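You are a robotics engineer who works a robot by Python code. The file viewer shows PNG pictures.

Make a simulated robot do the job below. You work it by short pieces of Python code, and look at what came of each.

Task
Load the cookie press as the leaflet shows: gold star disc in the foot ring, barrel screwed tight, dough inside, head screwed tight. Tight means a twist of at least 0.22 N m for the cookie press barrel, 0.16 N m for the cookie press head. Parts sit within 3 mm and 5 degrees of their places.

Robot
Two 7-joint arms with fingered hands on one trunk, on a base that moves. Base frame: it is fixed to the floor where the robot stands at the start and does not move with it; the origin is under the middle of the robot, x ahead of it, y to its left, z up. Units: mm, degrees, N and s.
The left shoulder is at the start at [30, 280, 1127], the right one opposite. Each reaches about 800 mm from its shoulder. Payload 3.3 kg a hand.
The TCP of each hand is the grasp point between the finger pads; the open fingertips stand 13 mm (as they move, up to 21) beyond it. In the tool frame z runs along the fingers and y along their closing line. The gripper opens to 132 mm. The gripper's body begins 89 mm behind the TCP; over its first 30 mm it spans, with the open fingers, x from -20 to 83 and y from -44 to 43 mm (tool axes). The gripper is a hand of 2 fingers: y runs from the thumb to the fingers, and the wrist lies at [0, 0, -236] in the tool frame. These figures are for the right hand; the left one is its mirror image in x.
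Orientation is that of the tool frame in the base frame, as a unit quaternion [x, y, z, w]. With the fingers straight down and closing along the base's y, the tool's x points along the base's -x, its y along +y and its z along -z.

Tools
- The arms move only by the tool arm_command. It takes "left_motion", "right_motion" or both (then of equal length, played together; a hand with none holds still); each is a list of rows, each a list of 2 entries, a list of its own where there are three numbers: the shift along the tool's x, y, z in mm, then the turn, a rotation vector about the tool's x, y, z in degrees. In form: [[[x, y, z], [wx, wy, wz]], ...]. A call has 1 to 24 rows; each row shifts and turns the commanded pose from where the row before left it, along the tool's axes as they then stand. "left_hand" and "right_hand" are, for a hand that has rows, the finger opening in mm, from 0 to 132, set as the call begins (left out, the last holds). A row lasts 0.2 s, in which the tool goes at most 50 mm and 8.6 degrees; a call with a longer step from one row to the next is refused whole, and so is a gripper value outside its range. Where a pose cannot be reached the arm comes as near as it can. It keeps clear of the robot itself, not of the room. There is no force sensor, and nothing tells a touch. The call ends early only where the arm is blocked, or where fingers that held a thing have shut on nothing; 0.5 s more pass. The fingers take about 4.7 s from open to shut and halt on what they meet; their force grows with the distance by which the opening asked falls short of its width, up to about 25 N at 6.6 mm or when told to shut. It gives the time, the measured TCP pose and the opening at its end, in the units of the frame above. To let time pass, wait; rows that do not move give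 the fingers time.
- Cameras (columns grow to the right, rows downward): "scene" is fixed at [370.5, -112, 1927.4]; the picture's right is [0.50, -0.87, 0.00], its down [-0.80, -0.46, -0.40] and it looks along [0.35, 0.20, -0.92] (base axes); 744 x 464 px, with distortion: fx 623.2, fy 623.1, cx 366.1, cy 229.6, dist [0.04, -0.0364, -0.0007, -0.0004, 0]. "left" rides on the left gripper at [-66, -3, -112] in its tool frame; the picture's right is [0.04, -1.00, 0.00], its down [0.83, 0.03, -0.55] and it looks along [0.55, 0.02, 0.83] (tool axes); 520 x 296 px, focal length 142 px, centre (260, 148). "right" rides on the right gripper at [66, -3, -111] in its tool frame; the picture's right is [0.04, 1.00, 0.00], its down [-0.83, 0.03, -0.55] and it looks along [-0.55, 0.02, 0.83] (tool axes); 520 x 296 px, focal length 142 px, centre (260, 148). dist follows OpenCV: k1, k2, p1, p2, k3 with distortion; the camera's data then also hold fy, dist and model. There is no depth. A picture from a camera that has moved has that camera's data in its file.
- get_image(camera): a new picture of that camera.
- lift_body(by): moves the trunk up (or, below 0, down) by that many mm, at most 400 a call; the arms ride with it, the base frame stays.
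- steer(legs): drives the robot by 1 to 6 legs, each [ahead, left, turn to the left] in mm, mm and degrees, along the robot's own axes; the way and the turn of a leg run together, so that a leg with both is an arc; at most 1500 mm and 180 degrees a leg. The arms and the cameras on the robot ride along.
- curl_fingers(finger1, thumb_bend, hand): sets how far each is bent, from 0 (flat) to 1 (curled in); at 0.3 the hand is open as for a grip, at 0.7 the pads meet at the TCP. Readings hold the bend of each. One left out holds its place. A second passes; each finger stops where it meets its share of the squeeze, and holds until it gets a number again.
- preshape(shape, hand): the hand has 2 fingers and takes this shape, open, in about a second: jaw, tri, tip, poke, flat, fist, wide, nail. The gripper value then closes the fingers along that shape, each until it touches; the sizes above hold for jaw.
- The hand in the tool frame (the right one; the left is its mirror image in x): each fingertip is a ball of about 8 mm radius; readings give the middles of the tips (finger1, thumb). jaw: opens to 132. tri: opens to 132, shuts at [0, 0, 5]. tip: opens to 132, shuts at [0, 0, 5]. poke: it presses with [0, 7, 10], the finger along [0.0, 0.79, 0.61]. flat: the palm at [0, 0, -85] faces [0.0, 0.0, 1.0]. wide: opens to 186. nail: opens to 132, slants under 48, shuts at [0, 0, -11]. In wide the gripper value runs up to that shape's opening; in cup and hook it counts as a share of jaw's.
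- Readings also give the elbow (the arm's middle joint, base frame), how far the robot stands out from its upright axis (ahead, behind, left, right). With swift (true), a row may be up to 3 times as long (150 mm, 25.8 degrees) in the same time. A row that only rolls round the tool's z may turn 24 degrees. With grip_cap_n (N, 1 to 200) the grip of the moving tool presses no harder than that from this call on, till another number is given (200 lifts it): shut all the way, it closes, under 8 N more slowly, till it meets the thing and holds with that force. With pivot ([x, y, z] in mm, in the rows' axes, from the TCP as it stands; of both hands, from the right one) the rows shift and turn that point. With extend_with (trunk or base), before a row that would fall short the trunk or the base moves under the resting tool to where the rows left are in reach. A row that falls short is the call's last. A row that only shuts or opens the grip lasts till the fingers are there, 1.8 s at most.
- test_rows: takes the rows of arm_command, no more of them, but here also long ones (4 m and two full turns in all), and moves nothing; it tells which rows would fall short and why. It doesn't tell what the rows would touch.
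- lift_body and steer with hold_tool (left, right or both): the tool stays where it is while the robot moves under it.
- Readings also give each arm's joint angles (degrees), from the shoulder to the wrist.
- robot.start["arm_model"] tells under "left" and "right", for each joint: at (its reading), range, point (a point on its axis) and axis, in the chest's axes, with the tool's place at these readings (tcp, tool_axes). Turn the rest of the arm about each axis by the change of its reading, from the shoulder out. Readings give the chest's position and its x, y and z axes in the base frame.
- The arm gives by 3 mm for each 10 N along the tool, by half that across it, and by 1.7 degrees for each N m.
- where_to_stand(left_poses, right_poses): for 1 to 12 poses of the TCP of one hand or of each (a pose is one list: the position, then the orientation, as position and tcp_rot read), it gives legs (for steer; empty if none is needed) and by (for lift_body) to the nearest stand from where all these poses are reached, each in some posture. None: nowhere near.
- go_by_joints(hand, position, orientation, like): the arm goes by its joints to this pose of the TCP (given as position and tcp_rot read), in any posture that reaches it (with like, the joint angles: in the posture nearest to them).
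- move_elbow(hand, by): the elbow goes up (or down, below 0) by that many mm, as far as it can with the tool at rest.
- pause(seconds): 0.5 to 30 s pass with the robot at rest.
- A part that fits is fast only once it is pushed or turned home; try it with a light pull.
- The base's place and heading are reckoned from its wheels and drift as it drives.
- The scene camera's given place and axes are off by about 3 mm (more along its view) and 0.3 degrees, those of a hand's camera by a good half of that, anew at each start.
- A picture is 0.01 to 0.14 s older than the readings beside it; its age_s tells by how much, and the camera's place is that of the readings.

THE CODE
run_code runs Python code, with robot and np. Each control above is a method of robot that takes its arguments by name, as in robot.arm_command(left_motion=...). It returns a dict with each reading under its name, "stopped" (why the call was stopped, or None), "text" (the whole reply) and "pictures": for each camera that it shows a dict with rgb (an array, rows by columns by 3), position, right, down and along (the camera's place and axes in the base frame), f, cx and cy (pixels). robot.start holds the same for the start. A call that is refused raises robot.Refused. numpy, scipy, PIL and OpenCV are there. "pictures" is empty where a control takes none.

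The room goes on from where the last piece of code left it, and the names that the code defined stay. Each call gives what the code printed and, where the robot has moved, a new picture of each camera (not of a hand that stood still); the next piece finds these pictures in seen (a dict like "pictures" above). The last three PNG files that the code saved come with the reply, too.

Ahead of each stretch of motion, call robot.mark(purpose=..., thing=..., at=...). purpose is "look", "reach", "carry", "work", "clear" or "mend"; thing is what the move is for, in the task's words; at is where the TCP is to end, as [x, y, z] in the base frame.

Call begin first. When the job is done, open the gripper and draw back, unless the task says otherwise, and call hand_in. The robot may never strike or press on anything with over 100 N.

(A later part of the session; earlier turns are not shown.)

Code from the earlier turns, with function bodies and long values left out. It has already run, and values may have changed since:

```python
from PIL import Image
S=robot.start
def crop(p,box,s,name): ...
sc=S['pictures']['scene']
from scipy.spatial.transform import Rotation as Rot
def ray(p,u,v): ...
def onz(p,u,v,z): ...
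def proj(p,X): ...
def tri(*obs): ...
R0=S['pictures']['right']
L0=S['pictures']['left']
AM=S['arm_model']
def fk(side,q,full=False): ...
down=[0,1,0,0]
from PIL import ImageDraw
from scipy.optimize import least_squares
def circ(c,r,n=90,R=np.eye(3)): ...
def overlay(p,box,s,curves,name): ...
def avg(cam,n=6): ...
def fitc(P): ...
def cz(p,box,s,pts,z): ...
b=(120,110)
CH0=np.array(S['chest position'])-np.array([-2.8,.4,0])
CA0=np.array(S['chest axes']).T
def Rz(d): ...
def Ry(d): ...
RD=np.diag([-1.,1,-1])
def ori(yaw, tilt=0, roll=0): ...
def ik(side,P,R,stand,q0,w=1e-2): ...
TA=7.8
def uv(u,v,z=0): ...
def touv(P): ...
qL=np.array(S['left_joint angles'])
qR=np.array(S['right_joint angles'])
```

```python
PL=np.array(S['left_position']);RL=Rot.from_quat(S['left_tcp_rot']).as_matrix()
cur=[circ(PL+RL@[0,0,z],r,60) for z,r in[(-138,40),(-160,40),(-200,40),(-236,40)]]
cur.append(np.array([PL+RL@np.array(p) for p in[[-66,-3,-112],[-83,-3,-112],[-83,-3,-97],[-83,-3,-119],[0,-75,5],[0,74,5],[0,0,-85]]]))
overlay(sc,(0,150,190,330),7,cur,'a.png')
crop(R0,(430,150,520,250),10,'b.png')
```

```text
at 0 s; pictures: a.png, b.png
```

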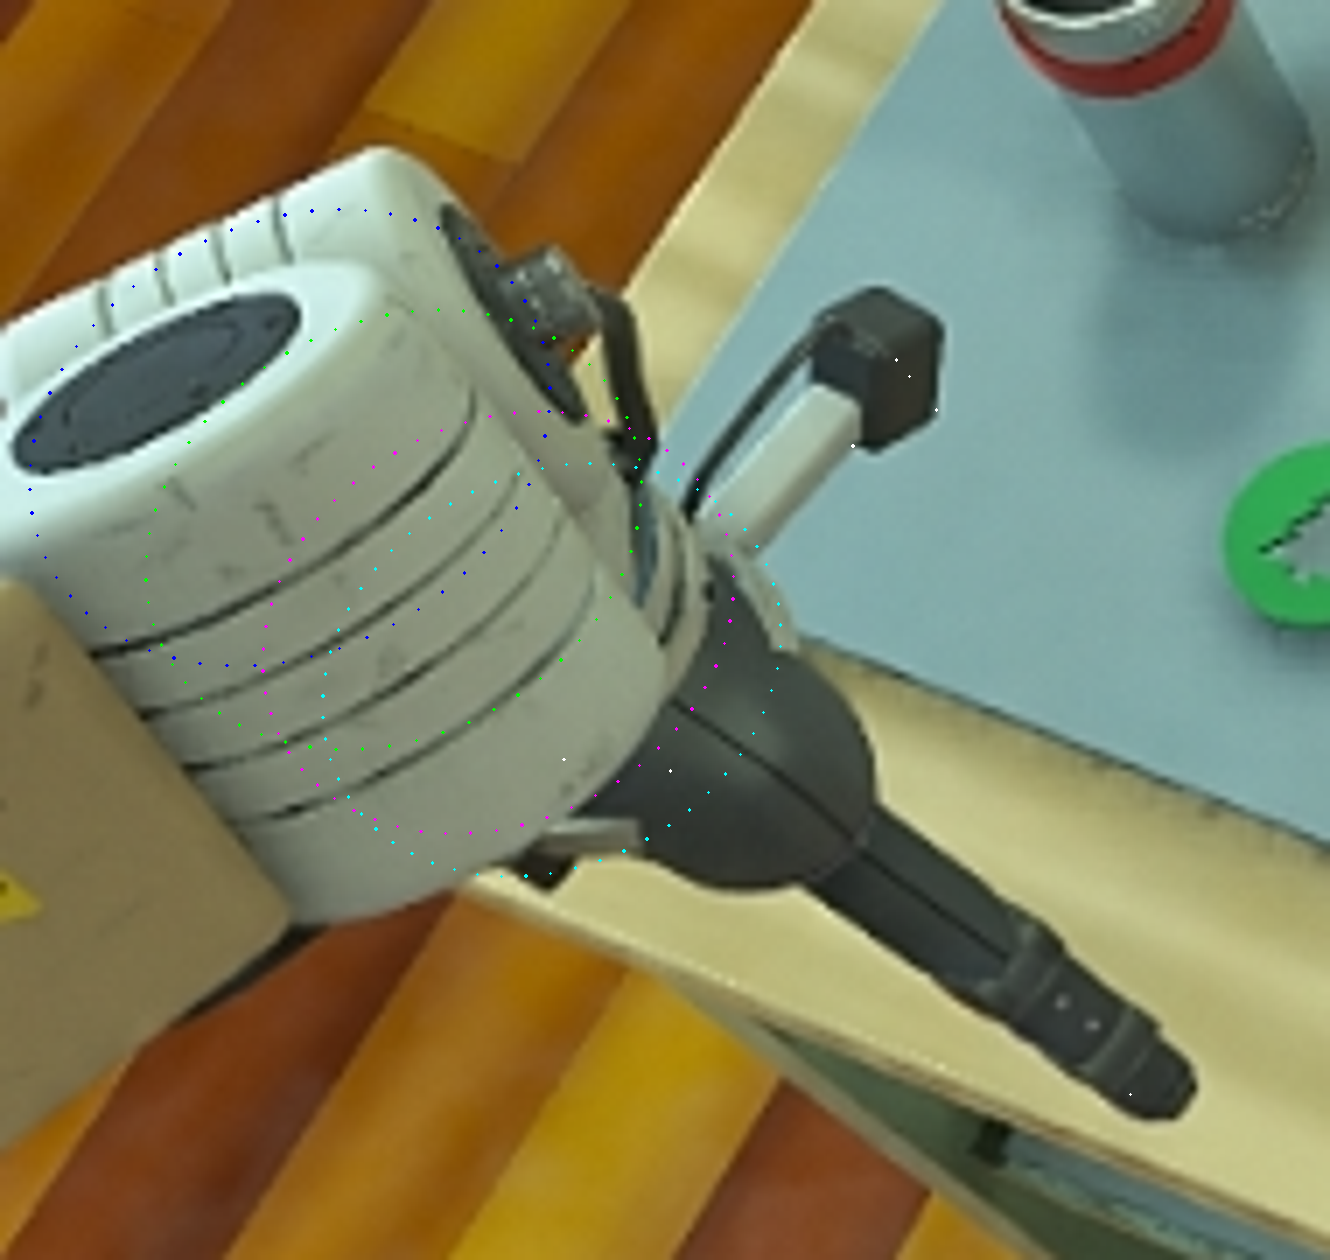

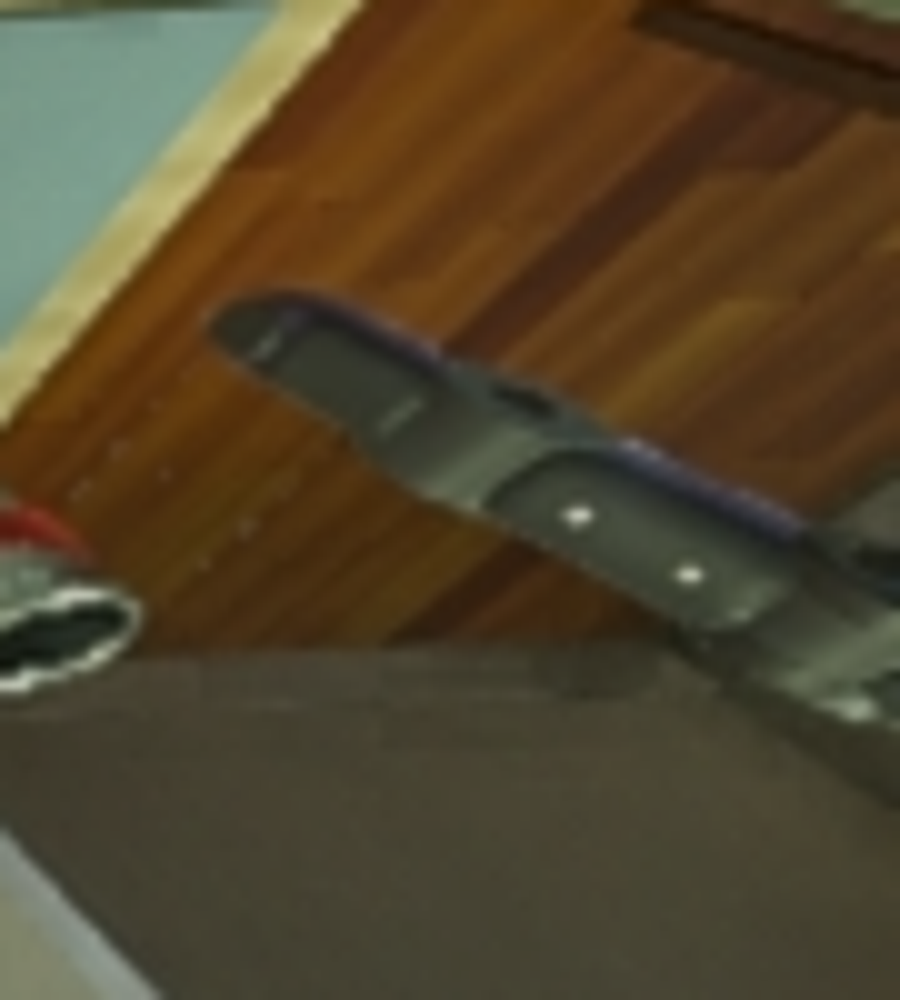

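```python
def cam_az(az): return ori(az)   # left hand straight down, its camera toward azimuth az
for (u,v,h) in[(185,-20,-15)]:
  for dz in (0,70):
    st=(*uv(u,v)[:2],TA+h,dz);print(st)
    W=uv(630,-45);q=qL.copy();q[6]=40
    for n,P in [('star',[642,319,835]),('W',W+[0,0,850]),('barrel',[705,525,980]),('barrel',[705,525,920]),('W',W+[0,0,930]),('dough',[750,443,880]),('dough',[750,443,940]),('W',W+[0,0,1030]),('head',[766,309,960]),('head',[766,309,835]),('W',W+[0,0,1060])]:
        q,e,pts=ik('left',P,cam_az(180),st,q);print(n,np.array(P),q,round(e,1),pts[3])
    q=qR
    for n,P,R in [('ring',[848,-215,832],ori(10,72)),('W',W+[0,0,832],ori(40,72)),('W',W+[0,0,832],ori(60,72))]:
        q,e,pts=ik('right',P,R,st,q);print(n,np.array(P),q,round(e,1),pts[3],pts[5])
```

```text
(np.float64(186.00266193590315), np.float64(5.2924240909174385), -7.2, 0)
star [642 319 835] [ 120.5   42.  -134.4   97.3  -62.7   17.    58.7] 0.0 [ 487.1  430.6 1217.5]
W [630.3  40.9 850. ] [ 112.2   -1.1 -118.8   76.9  -65.6   25.4   85.7] 0.0 [ 526.1  213.8 1211.9]
barrel [705 525 980] [ 127.4   40.  -147.    41.   -84.    39.7   -1.1] 23.7 [ 479.1  427.2 1240.9]
barrel [705 525 920] [ 113.7   36.4 -147.    27.3  -83.2   46.    -6.9] 9.1 [ 507.8  408.3 1192.9]
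W [630.3  40.9 930. ] [ 115.8   -0.4 -105.    70.   -84.    26.8   76. ] 0.0 [ 518.3  215.8 1235.2]
dough [750 443 880] [ 106.8   26.3 -147.    27.6  -73.6   49.8   10.1] 7.3 [ 531.5  360.2 1169.9]
dough [750 443 940] [ 114.8   26.3 -147.    29.5  -81.2   48.9    5.5] 15.6 [ 523.1  361.1 1206.4]
W [ 630.3   40.9 1030. ] [ 133.    -8.1 -119.5   59.3  -84.    51.4   66.5] 0.0 [ 470.   185.8 1301.3]
head [766 309 960] [ 117.1   12.  -147.    34.1  -79.3   54.4   23.2] 11.3 [ 529.4  290.1 1224.9]
head [766 309 835] [ 101.    12.8 -141.4   28.9  -69.4   46.7   28.4] 0.0 [ 545.2  290.  1147.2]
W [ 630.3   40.9 1060. ] [ 137.7  -13.4 -129.5   52.9  -84.    63.6   60.2] 0.0 [ 450.5  164.8 1311.6]
ring [ 848 -215  832] [  90.9   10.6 -147.    66.8   16.   -36.4   39.4] 0.0 [ 464.3 -351.4 1095. ] [ 626.7 -254.1  904.9]
W [630.3  40.9 832. ] [  87.8   -1.  -144.2  100.6   41.   -51.5    0.8] 0.0 [ 471.5 -291.6 1079.9] [ 458.1 -103.6  904.9]
W [630.3  40.9 832. ] [  90.8    4.9 -147.    92.4   39.4  -19.5    2.2] 0.0 [ 470.3 -322.8 1094.2] [ 517.9 -153.8  904.9]
(np.float64(186.00266193590315), np.float64(5.2924240909174385), -7.2, 70)
star [642 319 835] [ 111.7   39.1 -139.9   93.9  -51.6   12.2   59.7] 0.0 [ 504.5  418.3 1254.7]
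W [630.3  40.9 850. ] [ 104.1   -3.1 -124.5   73.9  -58.7   20.2   86.4] 0.0 [ 533.3  204.3 1239.4]
barrel [705 525 980] [ 112.3   36.4 -147.    27.1  -81.8   46.5   -6.1] 7.6 [ 509.2  408.4 1257. ]
barrel [705 525 920] [ 103.3   36.2 -147.    25.2  -72.8   49.    -0.4] 0.7 [ 515.8  406.9 1219.3]
W [630.3  40.9 930. ] [ 107.8    0.5 -108.1   73.2  -77.1   19.6   79.7] 0.0 [ 531.9  219.1 1265.2]
dough [750 443 880] [  96.9   25.8 -147.    24.2  -63.3   50.5   16.6] 2.9 [ 535.4  357.2 1193.8]
dough [750 443 940] [ 105.4   26.3 -147.    27.1  -72.3   50.    10.9] 6.3 [ 532.5  359.8 1233.4]
W [ 630.3   40.9 1030. ] [ 121.1   -1.8 -107.9   68.3  -83.9   33.1   74.5] 0.0 [ 506.6  210.8 1327.9]
head [766 309 960] [ 108.2   11.8 -147.    31.2  -72.1   53.2   27.5] 0.9 [ 541.   287.7 1251.7]
head [766 309 835] [  91.6   11.8 -143.1   24.7  -59.4   46.2   33.9] 0.0 [ 544.7  285.2 1169.7]
W [ 630.3   40.9 1060. ] [ 126.2   -3.8 -111.6   65.3  -84.    39.9   71.9] 0.0 [ 492.7  202.9 1348.3]
ring [ 848 -215  832] [  76.3    6.1 -147.    47.4   20.5  -31.1   38.6] 0.0 [ 451.7 -327.  1092.9] [ 626.7 -254.1  904.9]
W [630.3  40.9 832. ] [  72.4   -0.1 -142.6   85.8   44.3  -42.7   -6.8] 0.0 [ 448.7 -292.6 1075.9] [ 458.1 -103.6  904.9]
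W [630.3  40.9 832. ] [  77.3    3.1 -147.    77.4   41.6  -13.7   -0.5] 0.0 [ 455.9 -311.9 1097.6] [ 517.9 -153.8  904.9]
at 0 s; pictures: none, as the robot has not moved
```

```python
LOG=[]
def rd(r,show=True):
    global last
    last=r;LOG.append({k:v for k,v in r.items() if k not in('pictures','text')})
    if show:
        print('t',r['time_s'],'stopped',r['stopped'],'base',r['robot x, y, heading'],'chest',r['chest position'])
        for s in('left','right'):print(' ',s,r[s+'_position'],r[s+'_tcp_rot'],r[s+'_opening'],r[s+'_joint angles'])
    return r
sc0=avg('scene')
robot.mark(purpose='reach',thing='foot ring',at=[848,-215,832])
r=rd(robot.steer(legs=[[179,57,-8.2]]));P1=r['pictures'];print(P1.keys())
r=rd(robot.lift_body(by=70))
print(r['text'])
```

```text
t 2.3 stopped None base [180.4, 44.5, -8.8] chest [199.2, 45.0, 1127.0]
  left [679.1, 323.7, 1057.9] [0.074, 0.997, -0.001, -0.002] 132.0 [143.0, 19.1, -143.8, 67.7, -83.7, 54.3, -151.8]
  right [506.2, -81.1, 1115.5] [0.075, 0.997, -0.002, -0.002] 131.9 [152.1, -2.8, -110.9, 78.9, -83.9, 62.3, 73.3]
dict_keys([])
t 3.7 stopped None base [180.1, 44.5, -8.8] chest [192.7, 45.9, 1198.0]
  left [678.7, 323.6, 1128.4] [0.074, 0.997, -0.001, -0.002] 132.0 [141.2, 17.7, -146.1, 66.0, -82.1, 56.1, -152.1]
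  right [505.7, -82.1, 1184.2] [0.075, 0.997, -0.002, -0.002] 131.9 [150.4, -3.3, -111.8, 77.8, -83.9, 62.4, 72.2]
time_s: 3.7
left_position: [678.7, 323.6, 1128.4]
left_tcp_rot: [0.074, 0.997, -0.001, -0.002]
left_opening: 132.0
left_shape: jaw
left_bend: [0.3, 0.3]
left_fingertips: [[-0.5, 74.2, 5.2], [0.0, -75.3, 4.6]]
left_joint angles: [141.2, 17.7, -146.1, 66.0, -82.1, 56.1, -152.1]
left_elbow: [455.7, 361.3, 1396.5]
right_position: [505.7, -82.1, 1184.2]
right_tcp_rot: [0.075, 0.997, -0.002, -0.002]
right_opening: 131.9
right_shape: jaw
right_bend: [0.3, 0.3]
right_fingertips: [[-0.2, 74.2, 5.0], [0.7, -74.4, 4.8]]
right_joint angles: [150.4, -3.3, -111.8, 77.8, -83.9, 62.4, 72.2]
right_elbow: [328.9, -216.6, 1440.2]
trunk travel left (down, up): [-479.0, 282.0]
robot x, y, heading: [180.1, 44.5, -8.8]
stands out: [540.0, 309.0, 432.0, 336.0]
chest position: [192.7, 45.9, 1198.0]
chest axes: [[0.9885, -0.1487, -0.0286], [0.1487, 0.9889, -0.0012], [0.0285, -0.0031, 0.9996]]
at 4 s; pictures: scene, right, left
```

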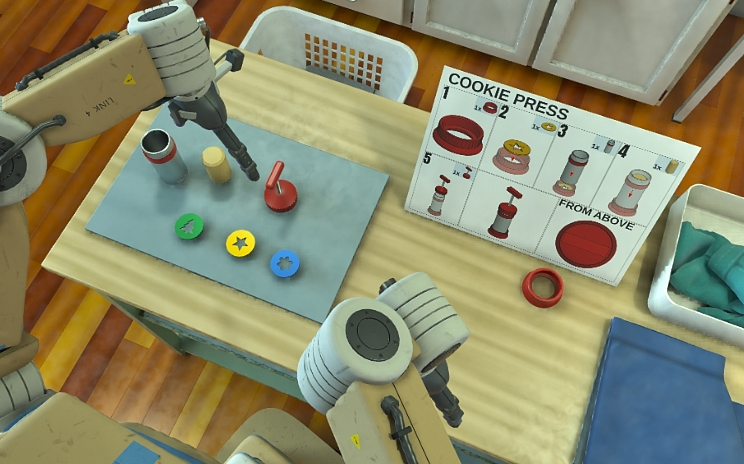

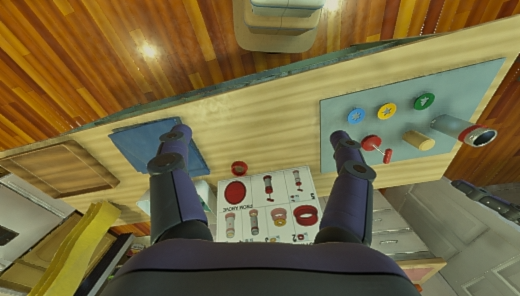

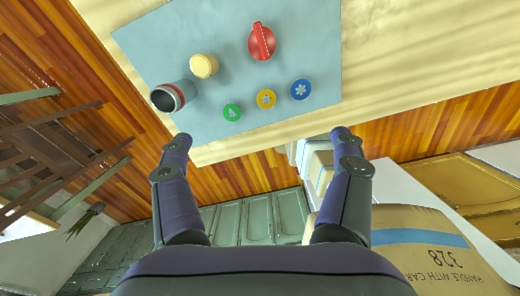

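```python
L1=avg('left',4);R1=avg('right',4);sc1=avg('scene',3)
crop(L1,(135,10,355,135),6,'a.png');crop(R1,(310,50,510,180),7,'b.png');crop(R1,(215,145,265,195),14,'c.png')
from scipy.spatial.transform import Slerp
def meas(s,r=None):
    r=r or last;return np.array(r[s+'_position'],float),Rot.from_quat(r[s+'_tcp_rot']).as_matrix()
CMD={s:meas(s) for s in('left','right')}
def line(a,b,mm=45,deg=8.2,n=None):
    ang=np.degrees(Rot.from_matrix(a[1].T@b[1]).magnitude());d=np.linalg.norm(np.array(b[0])-a[0])
    n=n or max(1,int(np.ceil(max(d/mm,ang/deg)-1e-6)));sl=Slerp([0,1],Rot.from_matrix([a[1],b[1]]))
    return [(np.array(a[0])+(np.array(b[0])-a[0])*k/n,sl(k/n).as_matrix()) for k in range(1,n+1)]
def rows(a,ps):
    out=[]
    for b in ps:
        out.append([(a[1].T@(np.array(b[0])-a[0])).round(3).tolist(),np.degrees(Rot.from_matrix(a[1].T@b[1]).as_rotvec()).round(3).tolist()]);a=b
    return out
def test(s,ps): print(robot.test_rows(**{s+'_motion':rows(CMD[s],ps)})['text'])
def go(s,ps,hand=None,show=True,**kw):
    k={s+'_motion':rows(CMD[s],ps)}
    if hand is not None:k[s+'_hand']=hand
    r=rd(robot.arm_command(**k,**kw),False);CMD[s]=(np.array(ps[-1][0],float),ps[-1][1])
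    if show or r['stopped']: rep(s)
    if r['stopped']: print(r['text'])
    return r
def err(s):
    P,R=meas(s);return P-CMD[s][0],np.degrees(Rot.from_matrix(R@CMD[s][1].T).as_rotvec())
def rep(s):
    e=err(s);print(s,'t',last['time_s'],'stop',last['stopped'],last[s+'_position'],'err',e[0],e[1].round(2).tolist(),'open',last[s+'_opening'],'q',last[s+'_joint angles'])
Rg=ori(5,72);Pg=np.array([848,-215,832.])
pre=(Pg-Rg[:,2]*75+[0,0,35],Rg)
ps=line(CMD['right'],pre);print(len(ps));test('right',ps+[(Pg,Rg)])
```

```text
10
every row is in reach
right fingertips at the last pose, as now bent (base frame): [[845.0, -140.0, 833.0], [858.0, -288.0, 833.0]]
at 4 s; pictures: scene, a.png, b.png, c.png
```

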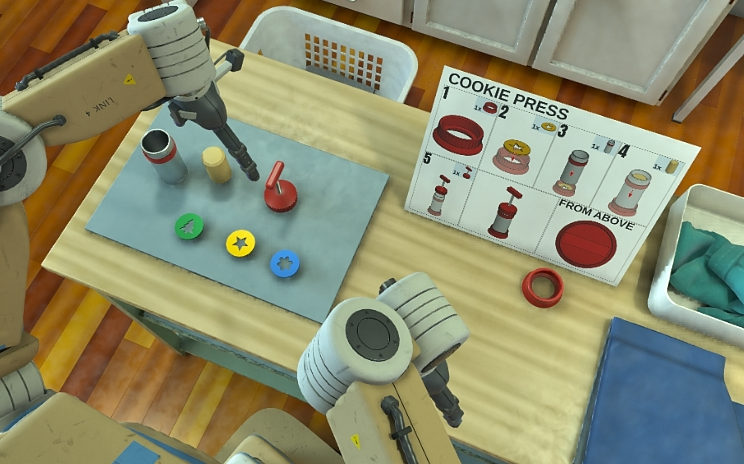

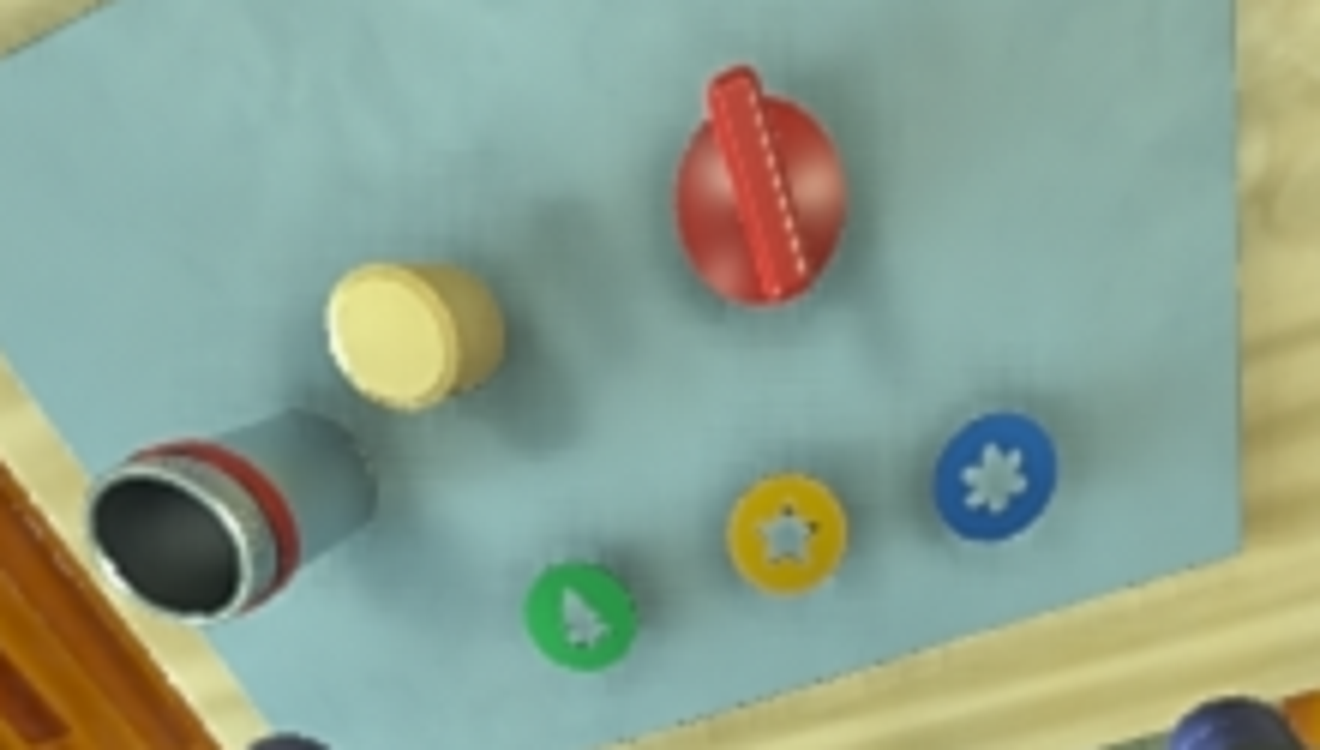

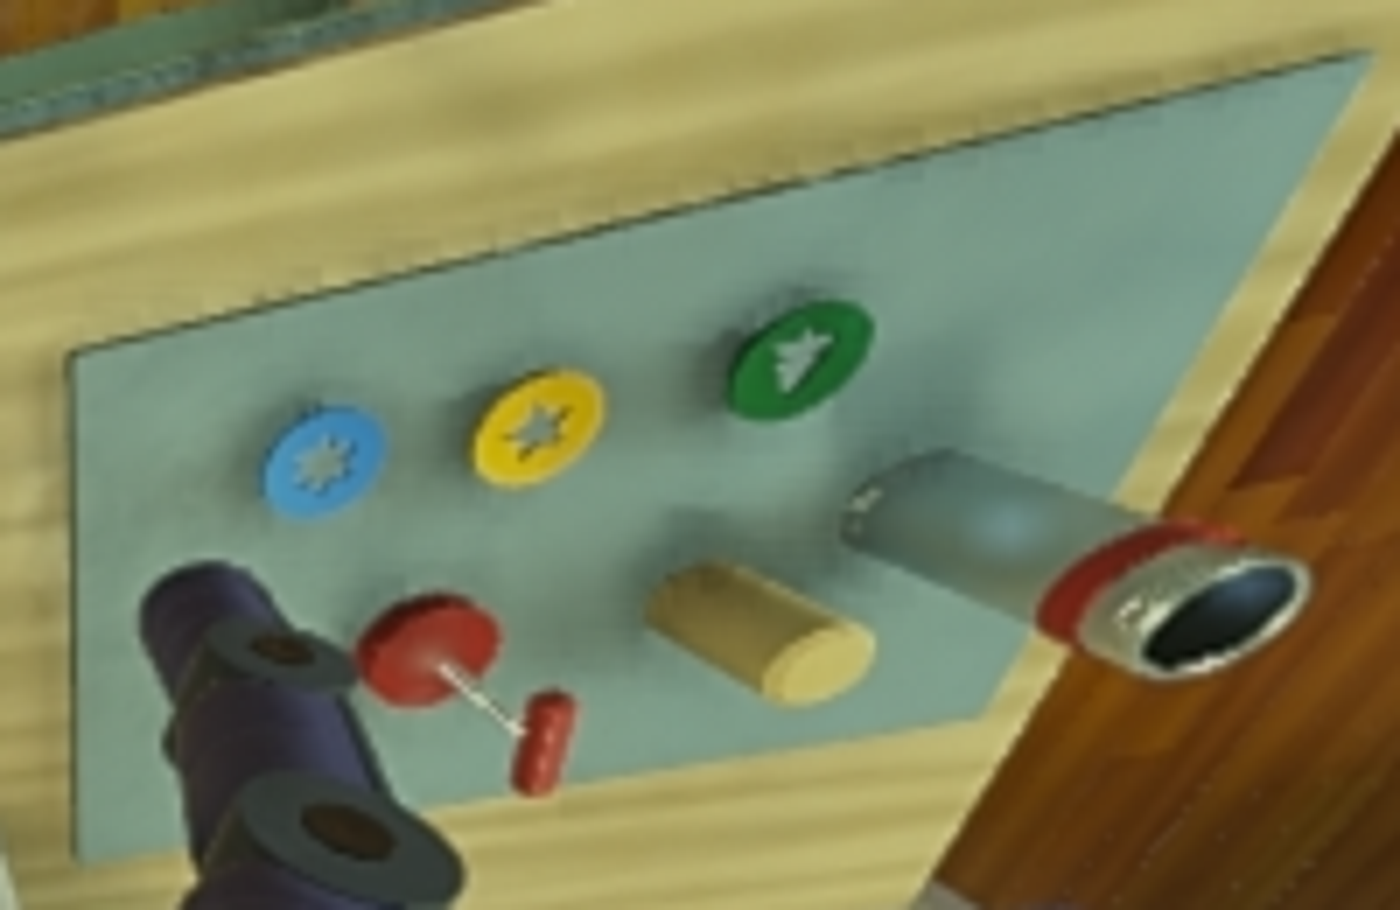

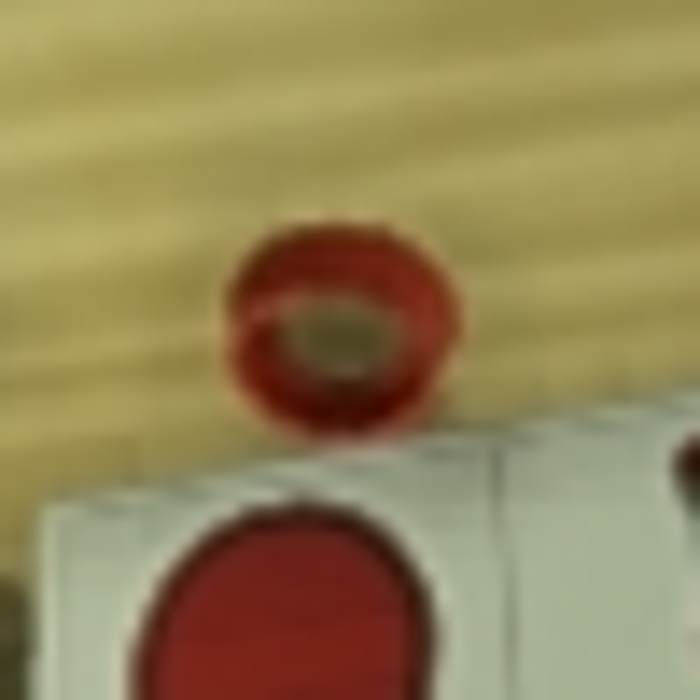

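```python
def px(p,box,s,u,v): return (p,box[0]+u/s-.5,box[1]+v/s-.5)
for n,a,b in [('matNR',(1240,550),(72,355)),('blue',(995,477),(324,463)),('star',(787,535),(539,428)),('green',(582,616),(801,360)),('dough',(385,337),(823,664)),('barrel',(166,545),(1222,616)),('handle',(758,183),(545,743))]:
    print(n,tri(px(L1,(135,10),6,*a),px(R1,(310,50),7,*b)))
print('ring',onz(*px(R1,(215,145),14,343,315),818))
robot.mark(purpose='reach',thing='foot ring',at=[848,-215,832])
ps=line(CMD['right'],(pre[0]+[0,0,5],Rg),n=12)
r=go('right',ps,hand=100)
```

```text
matNR (array([585.4, 103.4, 824.5]), [np.float64(1.7), np.float64(1.7)])
blue (array([645. , 222.2, 841.2]), [np.float64(2.3), np.float64(2.3)])
star (array([637.9, 316.6, 841.6]), [np.float64(2.5), np.float64(2.5)])
green (array([618.3, 420.9, 840.8]), [np.float64(3.3), np.float64(3.3)])
dough (array([745.7, 441.8, 899. ]), [np.float64(2.6), np.float64(2.6)])
barrel (array([701.8, 524. , 946.2]), [np.float64(3.4), np.float64(3.4)])
handle (array([761.2, 307.1, 922.1]), [np.float64(2.7), np.float64(2.7)])
ring [ 843.5 -213.6  818. ]
right t 6.6 stop None [777.4, -219.4, 894.6] err [ 0.5  1.8 -0.6] [-0.12, 0.32, 0.02] open 97.2 q [84.0, 26.9, -133.1, 86.1, 24.7, -45.2, 13.2]
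at 7 s; pictures: scene, right
```

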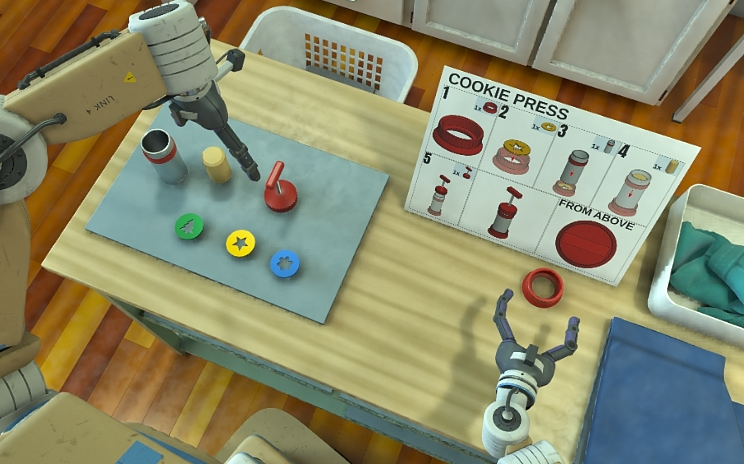

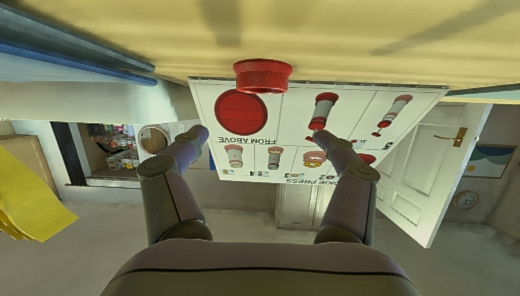

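```python
R2=avg('right',6);sc2=avg('scene',3)
print(R2['position'],R2['along'])
c=np.array([845,-214,0])
overlay(R2,(222,48,302,104),16,[circ(c+[0,0,z],r) for z,r in[(820,37),(846,32.5)]],'a.png')
P,R=meas('right')
overlay(sc2,(480,255,600,440),7,[np.array([P+R@np.array(t) for t in last['right_fingertips']]),np.array([P+R@np.array([-x,0,-z]) for x in (22,40) for z in (85,110,138)])],'b.png')
print(last['right_fingertips'])
```

```text
[ 651.1 -234.8  867.9] [1.  0.1 0.3]
[[-0.6, 57.4, 5.9], [0.9, -57.8, 5.4]]
at 7 s; pictures: a.png, b.png
```

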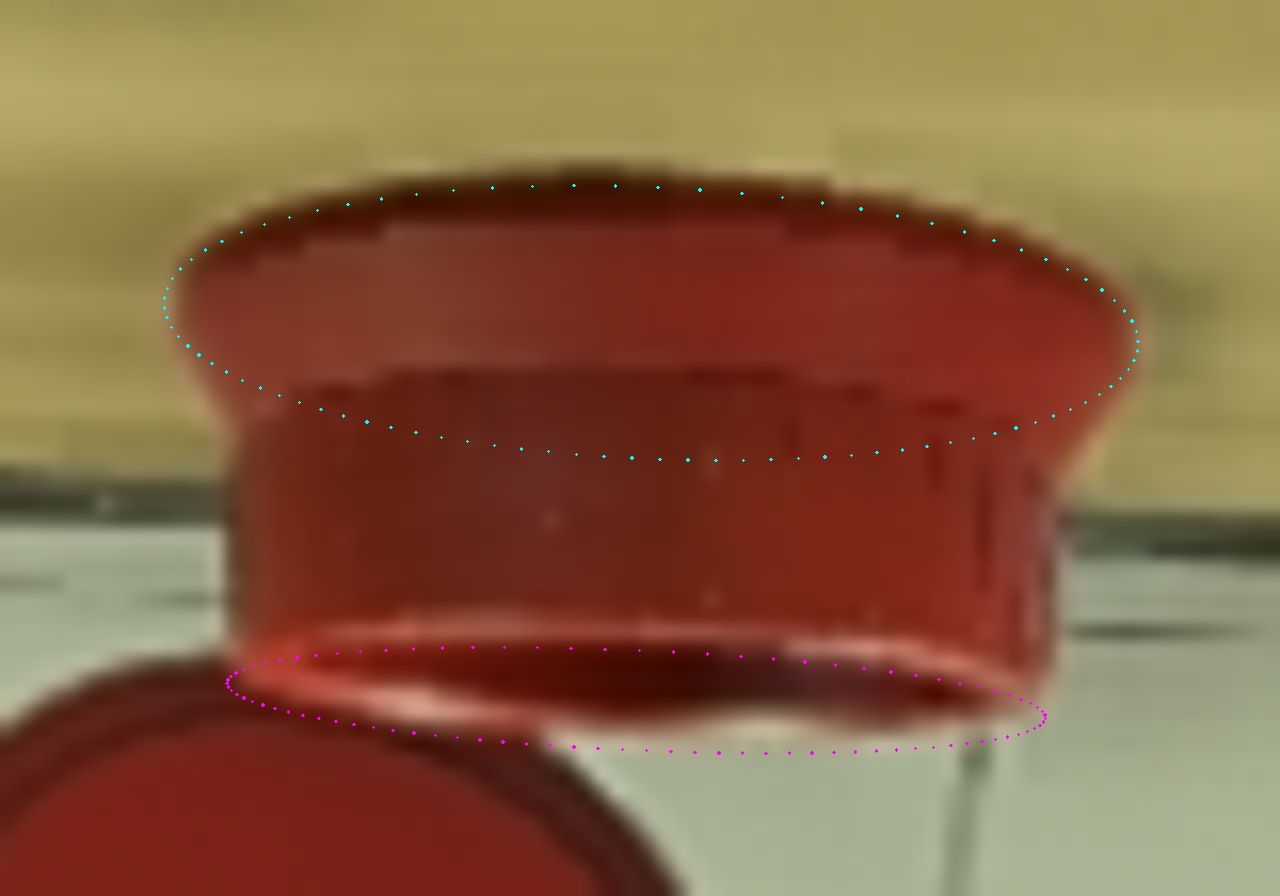

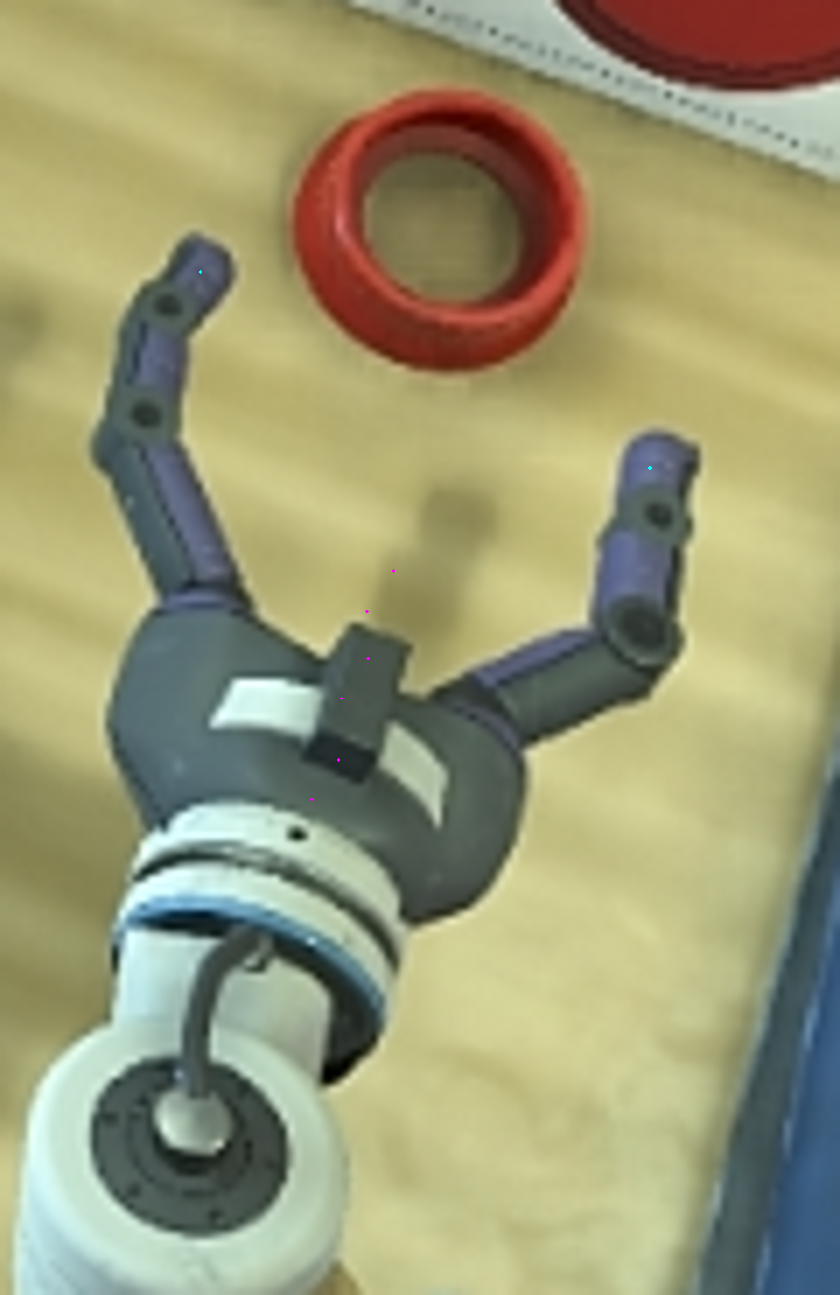

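```python
Rg=ori(5,56);ringc=np.array([845.5,-213.7,837.])
Pg=ringc-5.5*Rg[:,2]
ps=line(CMD['right'],(Pg-Rg[:,2]*16,Rg),n=5);test('right',ps+[(Pg,Rg)])
r=go('right',ps,hand=88)
R3=avg('right',6)
c=np.array([845,-213.7,0])
overlay(R3,(205,115,325,185),11,[circ(c+[0,0,z],r) for z,r in[(818.7,37),(844.5,32.5)]],'a.png');print(R3['position'],last['right_fingertips'])
```

```text
every row is in reach
right fingertips at the last pose, as now bent (base frame): [[840.0, -155.0, 839.0], [849.0, -270.0, 839.0]]
right t 8.8 stop None [828.0, -214.1, 852.8] err [0.3 1.2 3.8] [-0.02, -0.26, 0.18] open 85.7 q [80.8, 18.2, -116.7, 62.4, -9.1, -25.1, 24.1]
[ 698.6 -229.9  861.9] [[0.4, 51.3, 5.9], [0.2, -51.4, 4.4]]
at 9 s; pictures: scene, right, a.png
```

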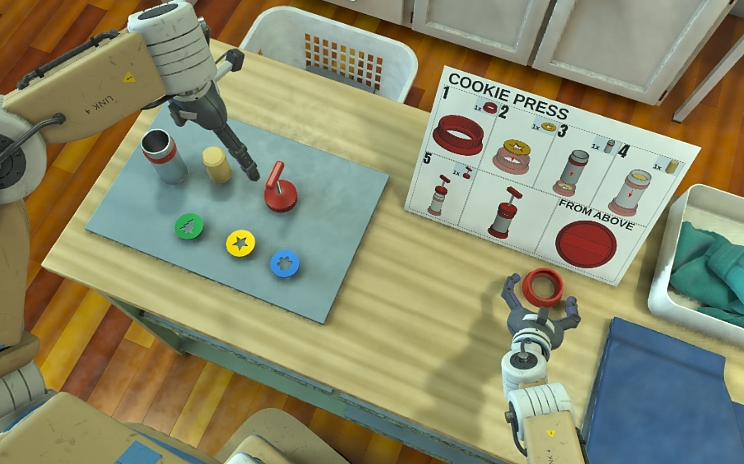

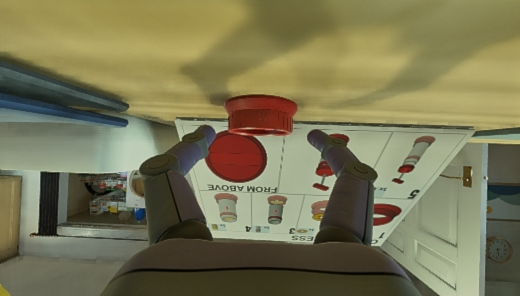

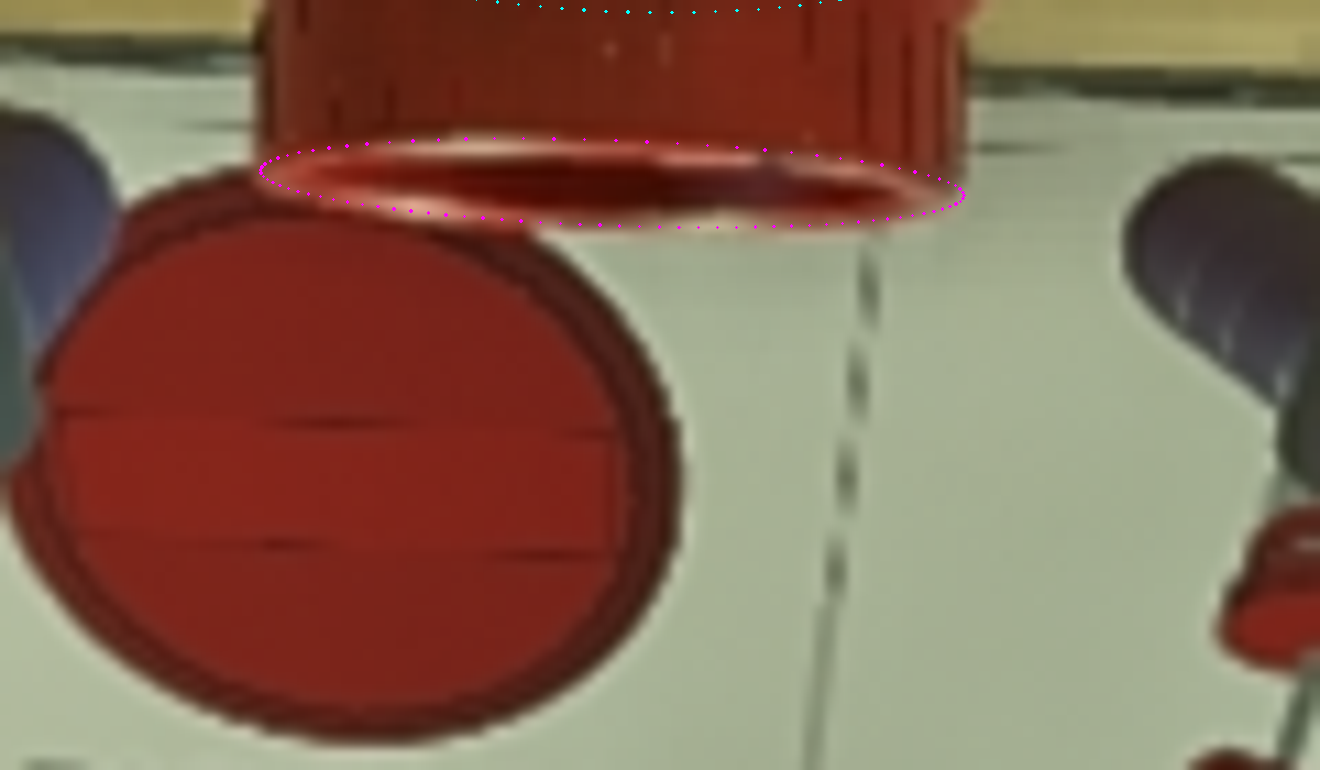

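```python
def now():
    r=robot.get_image(camera='scene')
    if 'right_position' in r: rd(r,False)
    else: print(r.keys())
    return r
r=now();print(r['text'])
overlay(R3,(215,85,305,145),14,[circ(c+[0,0,z],r) for z,r in[(818.7,37),(844.5,32.5),(829,32.5)]],'a.png')
def edges_h(p,rowsv,u0,u1,fn):
    im=fn(p['rgb'].astype(float));out=[]
    for v in rowsv:
        g=np.abs(np.diff(im[v,u0:u1]));i=np.argmax(g);lo=max(i-1,0);w=g[lo:i+2];out.append((u0+.5+(w*np.arange(lo,lo+len(w))).sum()/w.sum(),v))
    return out
G=lambda im:im[...,1]
def cylfit(obs,x0):
    def f(x):
        o=[]
        for p,pts in obs:
            for u,v in pts:
                a,d=ray(p,u,v);d=d[:2]/np.linalg.norm(d[:2]);w=x[:2]-a[:2];o.append(abs(d[0]*w[1]-d[1]*w[0])-x[2])
        return o
    r=least_squares(f,x0);return r.x,np.std(r.fun)
e2=edges_h(R2,range(83,87),231,241,G)+edges_h(R2,[84,85,89],283,293,G)
e3=edges_h(R3,range(122,128),223,234,G)+edges_h(R3,range(125,131),287,298,G)
print(np.round(e2,2).tolist(),np.round(e3,2).tolist());print(cylfit([(R2,e2),(R3,e3)],[845,-214,32]))
```

```text
dict_keys(['stopped', 'text', 'taken', 'pictures'])
taken
[[235.65, 83.0], [235.75, 84.0], [235.63, 85.0], [235.76, 86.0], [287.69, 84.0], [287.61, 85.0], [287.26, 89.0]] [[227.78, 122.0], [227.82, 123.0], [227.79, 124.0], [227.77, 125.0], [227.74, 126.0], [227.6, 127.0], [292.39, 125.0], [292.41, 126.0], [292.31, 127.0], [292.52, 128.0], [292.13, 129.0], [292.23, 130.0]]
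(array([ 840.4, -214.5,   31.8]), np.float64(0.08426857014924452))
at 9 s; pictures: a.png
```

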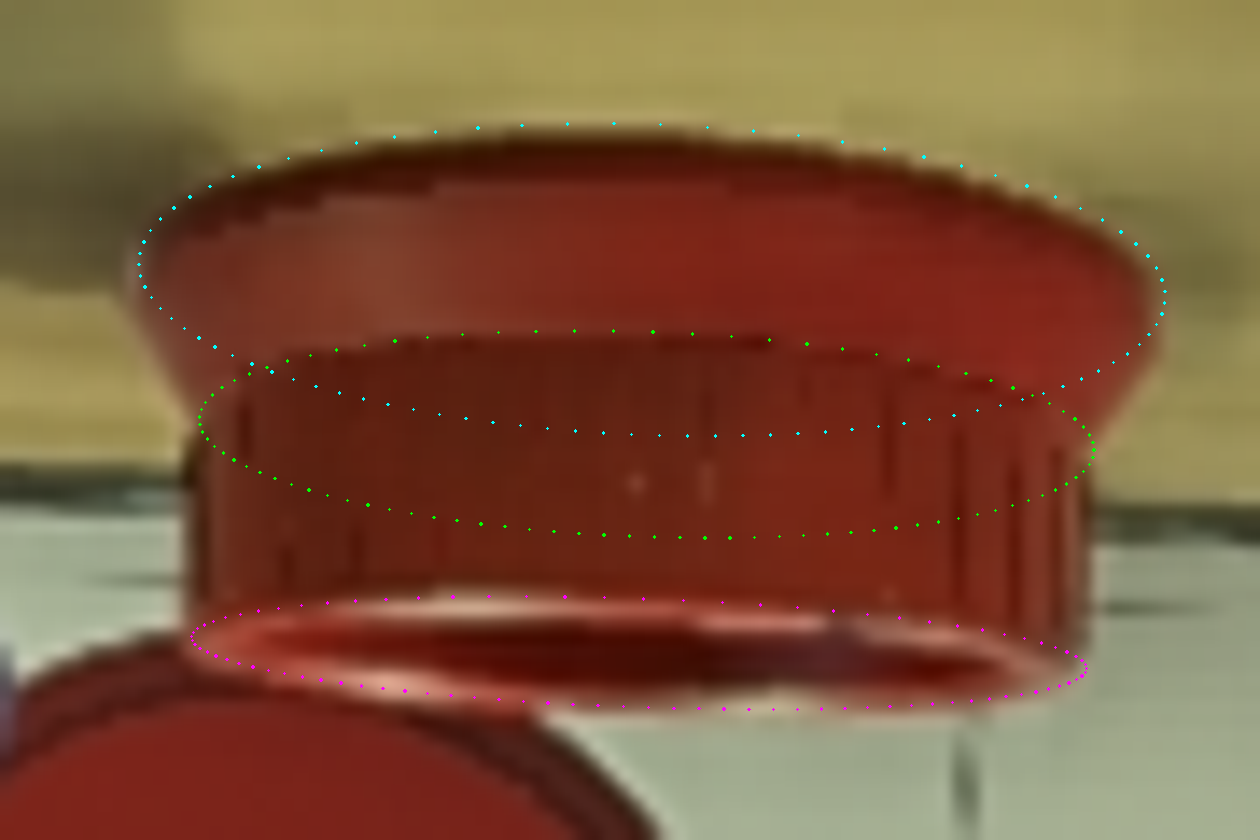

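```python
def camtool(s,p,r):
    P,R=meas(s,r);C=np.array([p['right'],p['down'],p['along']]).T
    return (R.T@(p['position']-P)).round(2).tolist(),np.degrees(Rot.from_matrix(R.T@C).as_rotvec()).round(2).tolist()
print(camtool('right',R0,S),camtool('right',R1,LOG[1]),camtool('right',R2,LOG[2]),camtool('right',R3,LOG[3]),camtool('right',last['pictures']['right'],LOG[3]) if last['pictures'] else None,sep='\n')
print(camtool('left',L0,S),camtool('left',L1,LOG[1]),sep='\n')
for l in LOG: print(l['left_position'],l['left_tcp_rot'],l['chest position'],l['robot x, y, heading'])
def fkr(s,r):
    p,a=fk(s,r[s+'_joint angles']);A=np.array(r['chest axes']).T;return A@p+r['chest position']
for l in LOG: print(fkr('right',l)-l['right_position'],fkr('left',l)-l['left_position'])
test('right',[CMD['right']]);print([CMD['right'][0]+CMD['right'][1]@np.array(t) for t in last['right_fingertips']])
```

```text
([67.72, -3.82, -111.76], [-26.75, -25.66, 84.86])
([66.4, -2.88, -111.44], [-26.78, -25.57, 84.89])
([65.34, -4.24, -112.31], [-26.83, -25.54, 84.91])
([64.81, -4.06, -113.4], [-26.62, -25.54, 84.92])
None
([-64.98, -4.5, -111.63], [-26.57, 25.57, -85.03])
([-66.09, -2.86, -110.95], [-26.73, 25.5, -84.78])
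[679.1, 323.7, 1057.9] [0.074, 0.997, -0.001, -0.002] [199.2, 45.0, 1127.0] [180.4, 44.5, -8.8]
[678.7, 323.6, 1128.4] [0.074, 0.997, -0.001, -0.002] [192.7, 45.9, 1198.0] [180.1, 44.5, -8.8]
[679.4, 321.3, 1128.4] [0.074, 0.997, 0.0, -0.001] [193.5, 44.7, 1198.1] [180.1, 44.5, -8.8]
[678.7, 321.9, 1128.3] [0.074, 0.997, -0.001, -0.001] [193.5, 45.2, 1198.2] [180.1, 44.5, -8.7]
[-3.2 -0.5  1. ] [-3.8 -0.6  2.5]
[-4.7  0.5  2.5] [-4.3  0.3  2.9]
[-3.8 -0.5  4. ] [-5.2  1.2  3.8]
[-3.1  0.1  3.2] [-4.5  1.7  3.7]
every row is in reach
right fingertips at the last pose, as now bent (base frame): [[827.0, -163.0, 848.0], [836.0, -266.0, 848.0]]
[array([ 827.9, -163.7,  845.4]), array([ 835.7, -266.1,  846.4])]
at 9 s; pictures: scene
```

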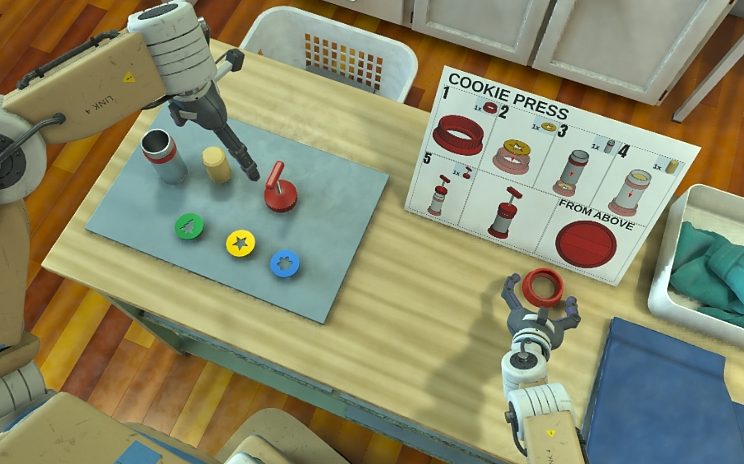

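```python
CMD['right']=(CMD['right'][0]+[0,.7,3.2],CMD['right'][1])
ringc=np.array([845,-214.2,837.]);Pg=ringc-5.2*Rg[:,2]
r=go('right',line(CMD['right'],(Pg,Rg),n=3),hand=76)
R4=avg('right',4)
r=go('right',[CMD['right']],hand=0,grip_cap_n=20)
R5=avg('right',6);sc5=avg('scene',3);print(last['right_fingertips'])
crop(R5,(190,95,330,175),9,'a.png');crop(sc5,(495,255,595,345),10,'b.png')
```

```text
right t 9.8 stop None [840.8, -214.6, 839.1] err [ 0.1 -0.  -0.8] [0.03, -0.26, 0.33] open 72.1 q [78.1, 14.5, -116.6, 53.6, -7.8, -20.8, 23.2]
right t 11.1 stop None [840.8, -214.8, 839.0] err [ 0.1 -0.2 -0.9] [-0.02, -0.26, 0.18] open 58.1 q [78.1, 14.5, -116.7, 53.6, -7.8, -20.8, 23.2]
[[0.4, 37.5, 5.0], [0.2, -37.8, 4.2]]
at 11 s; pictures: scene, right, a.png, b.png
```

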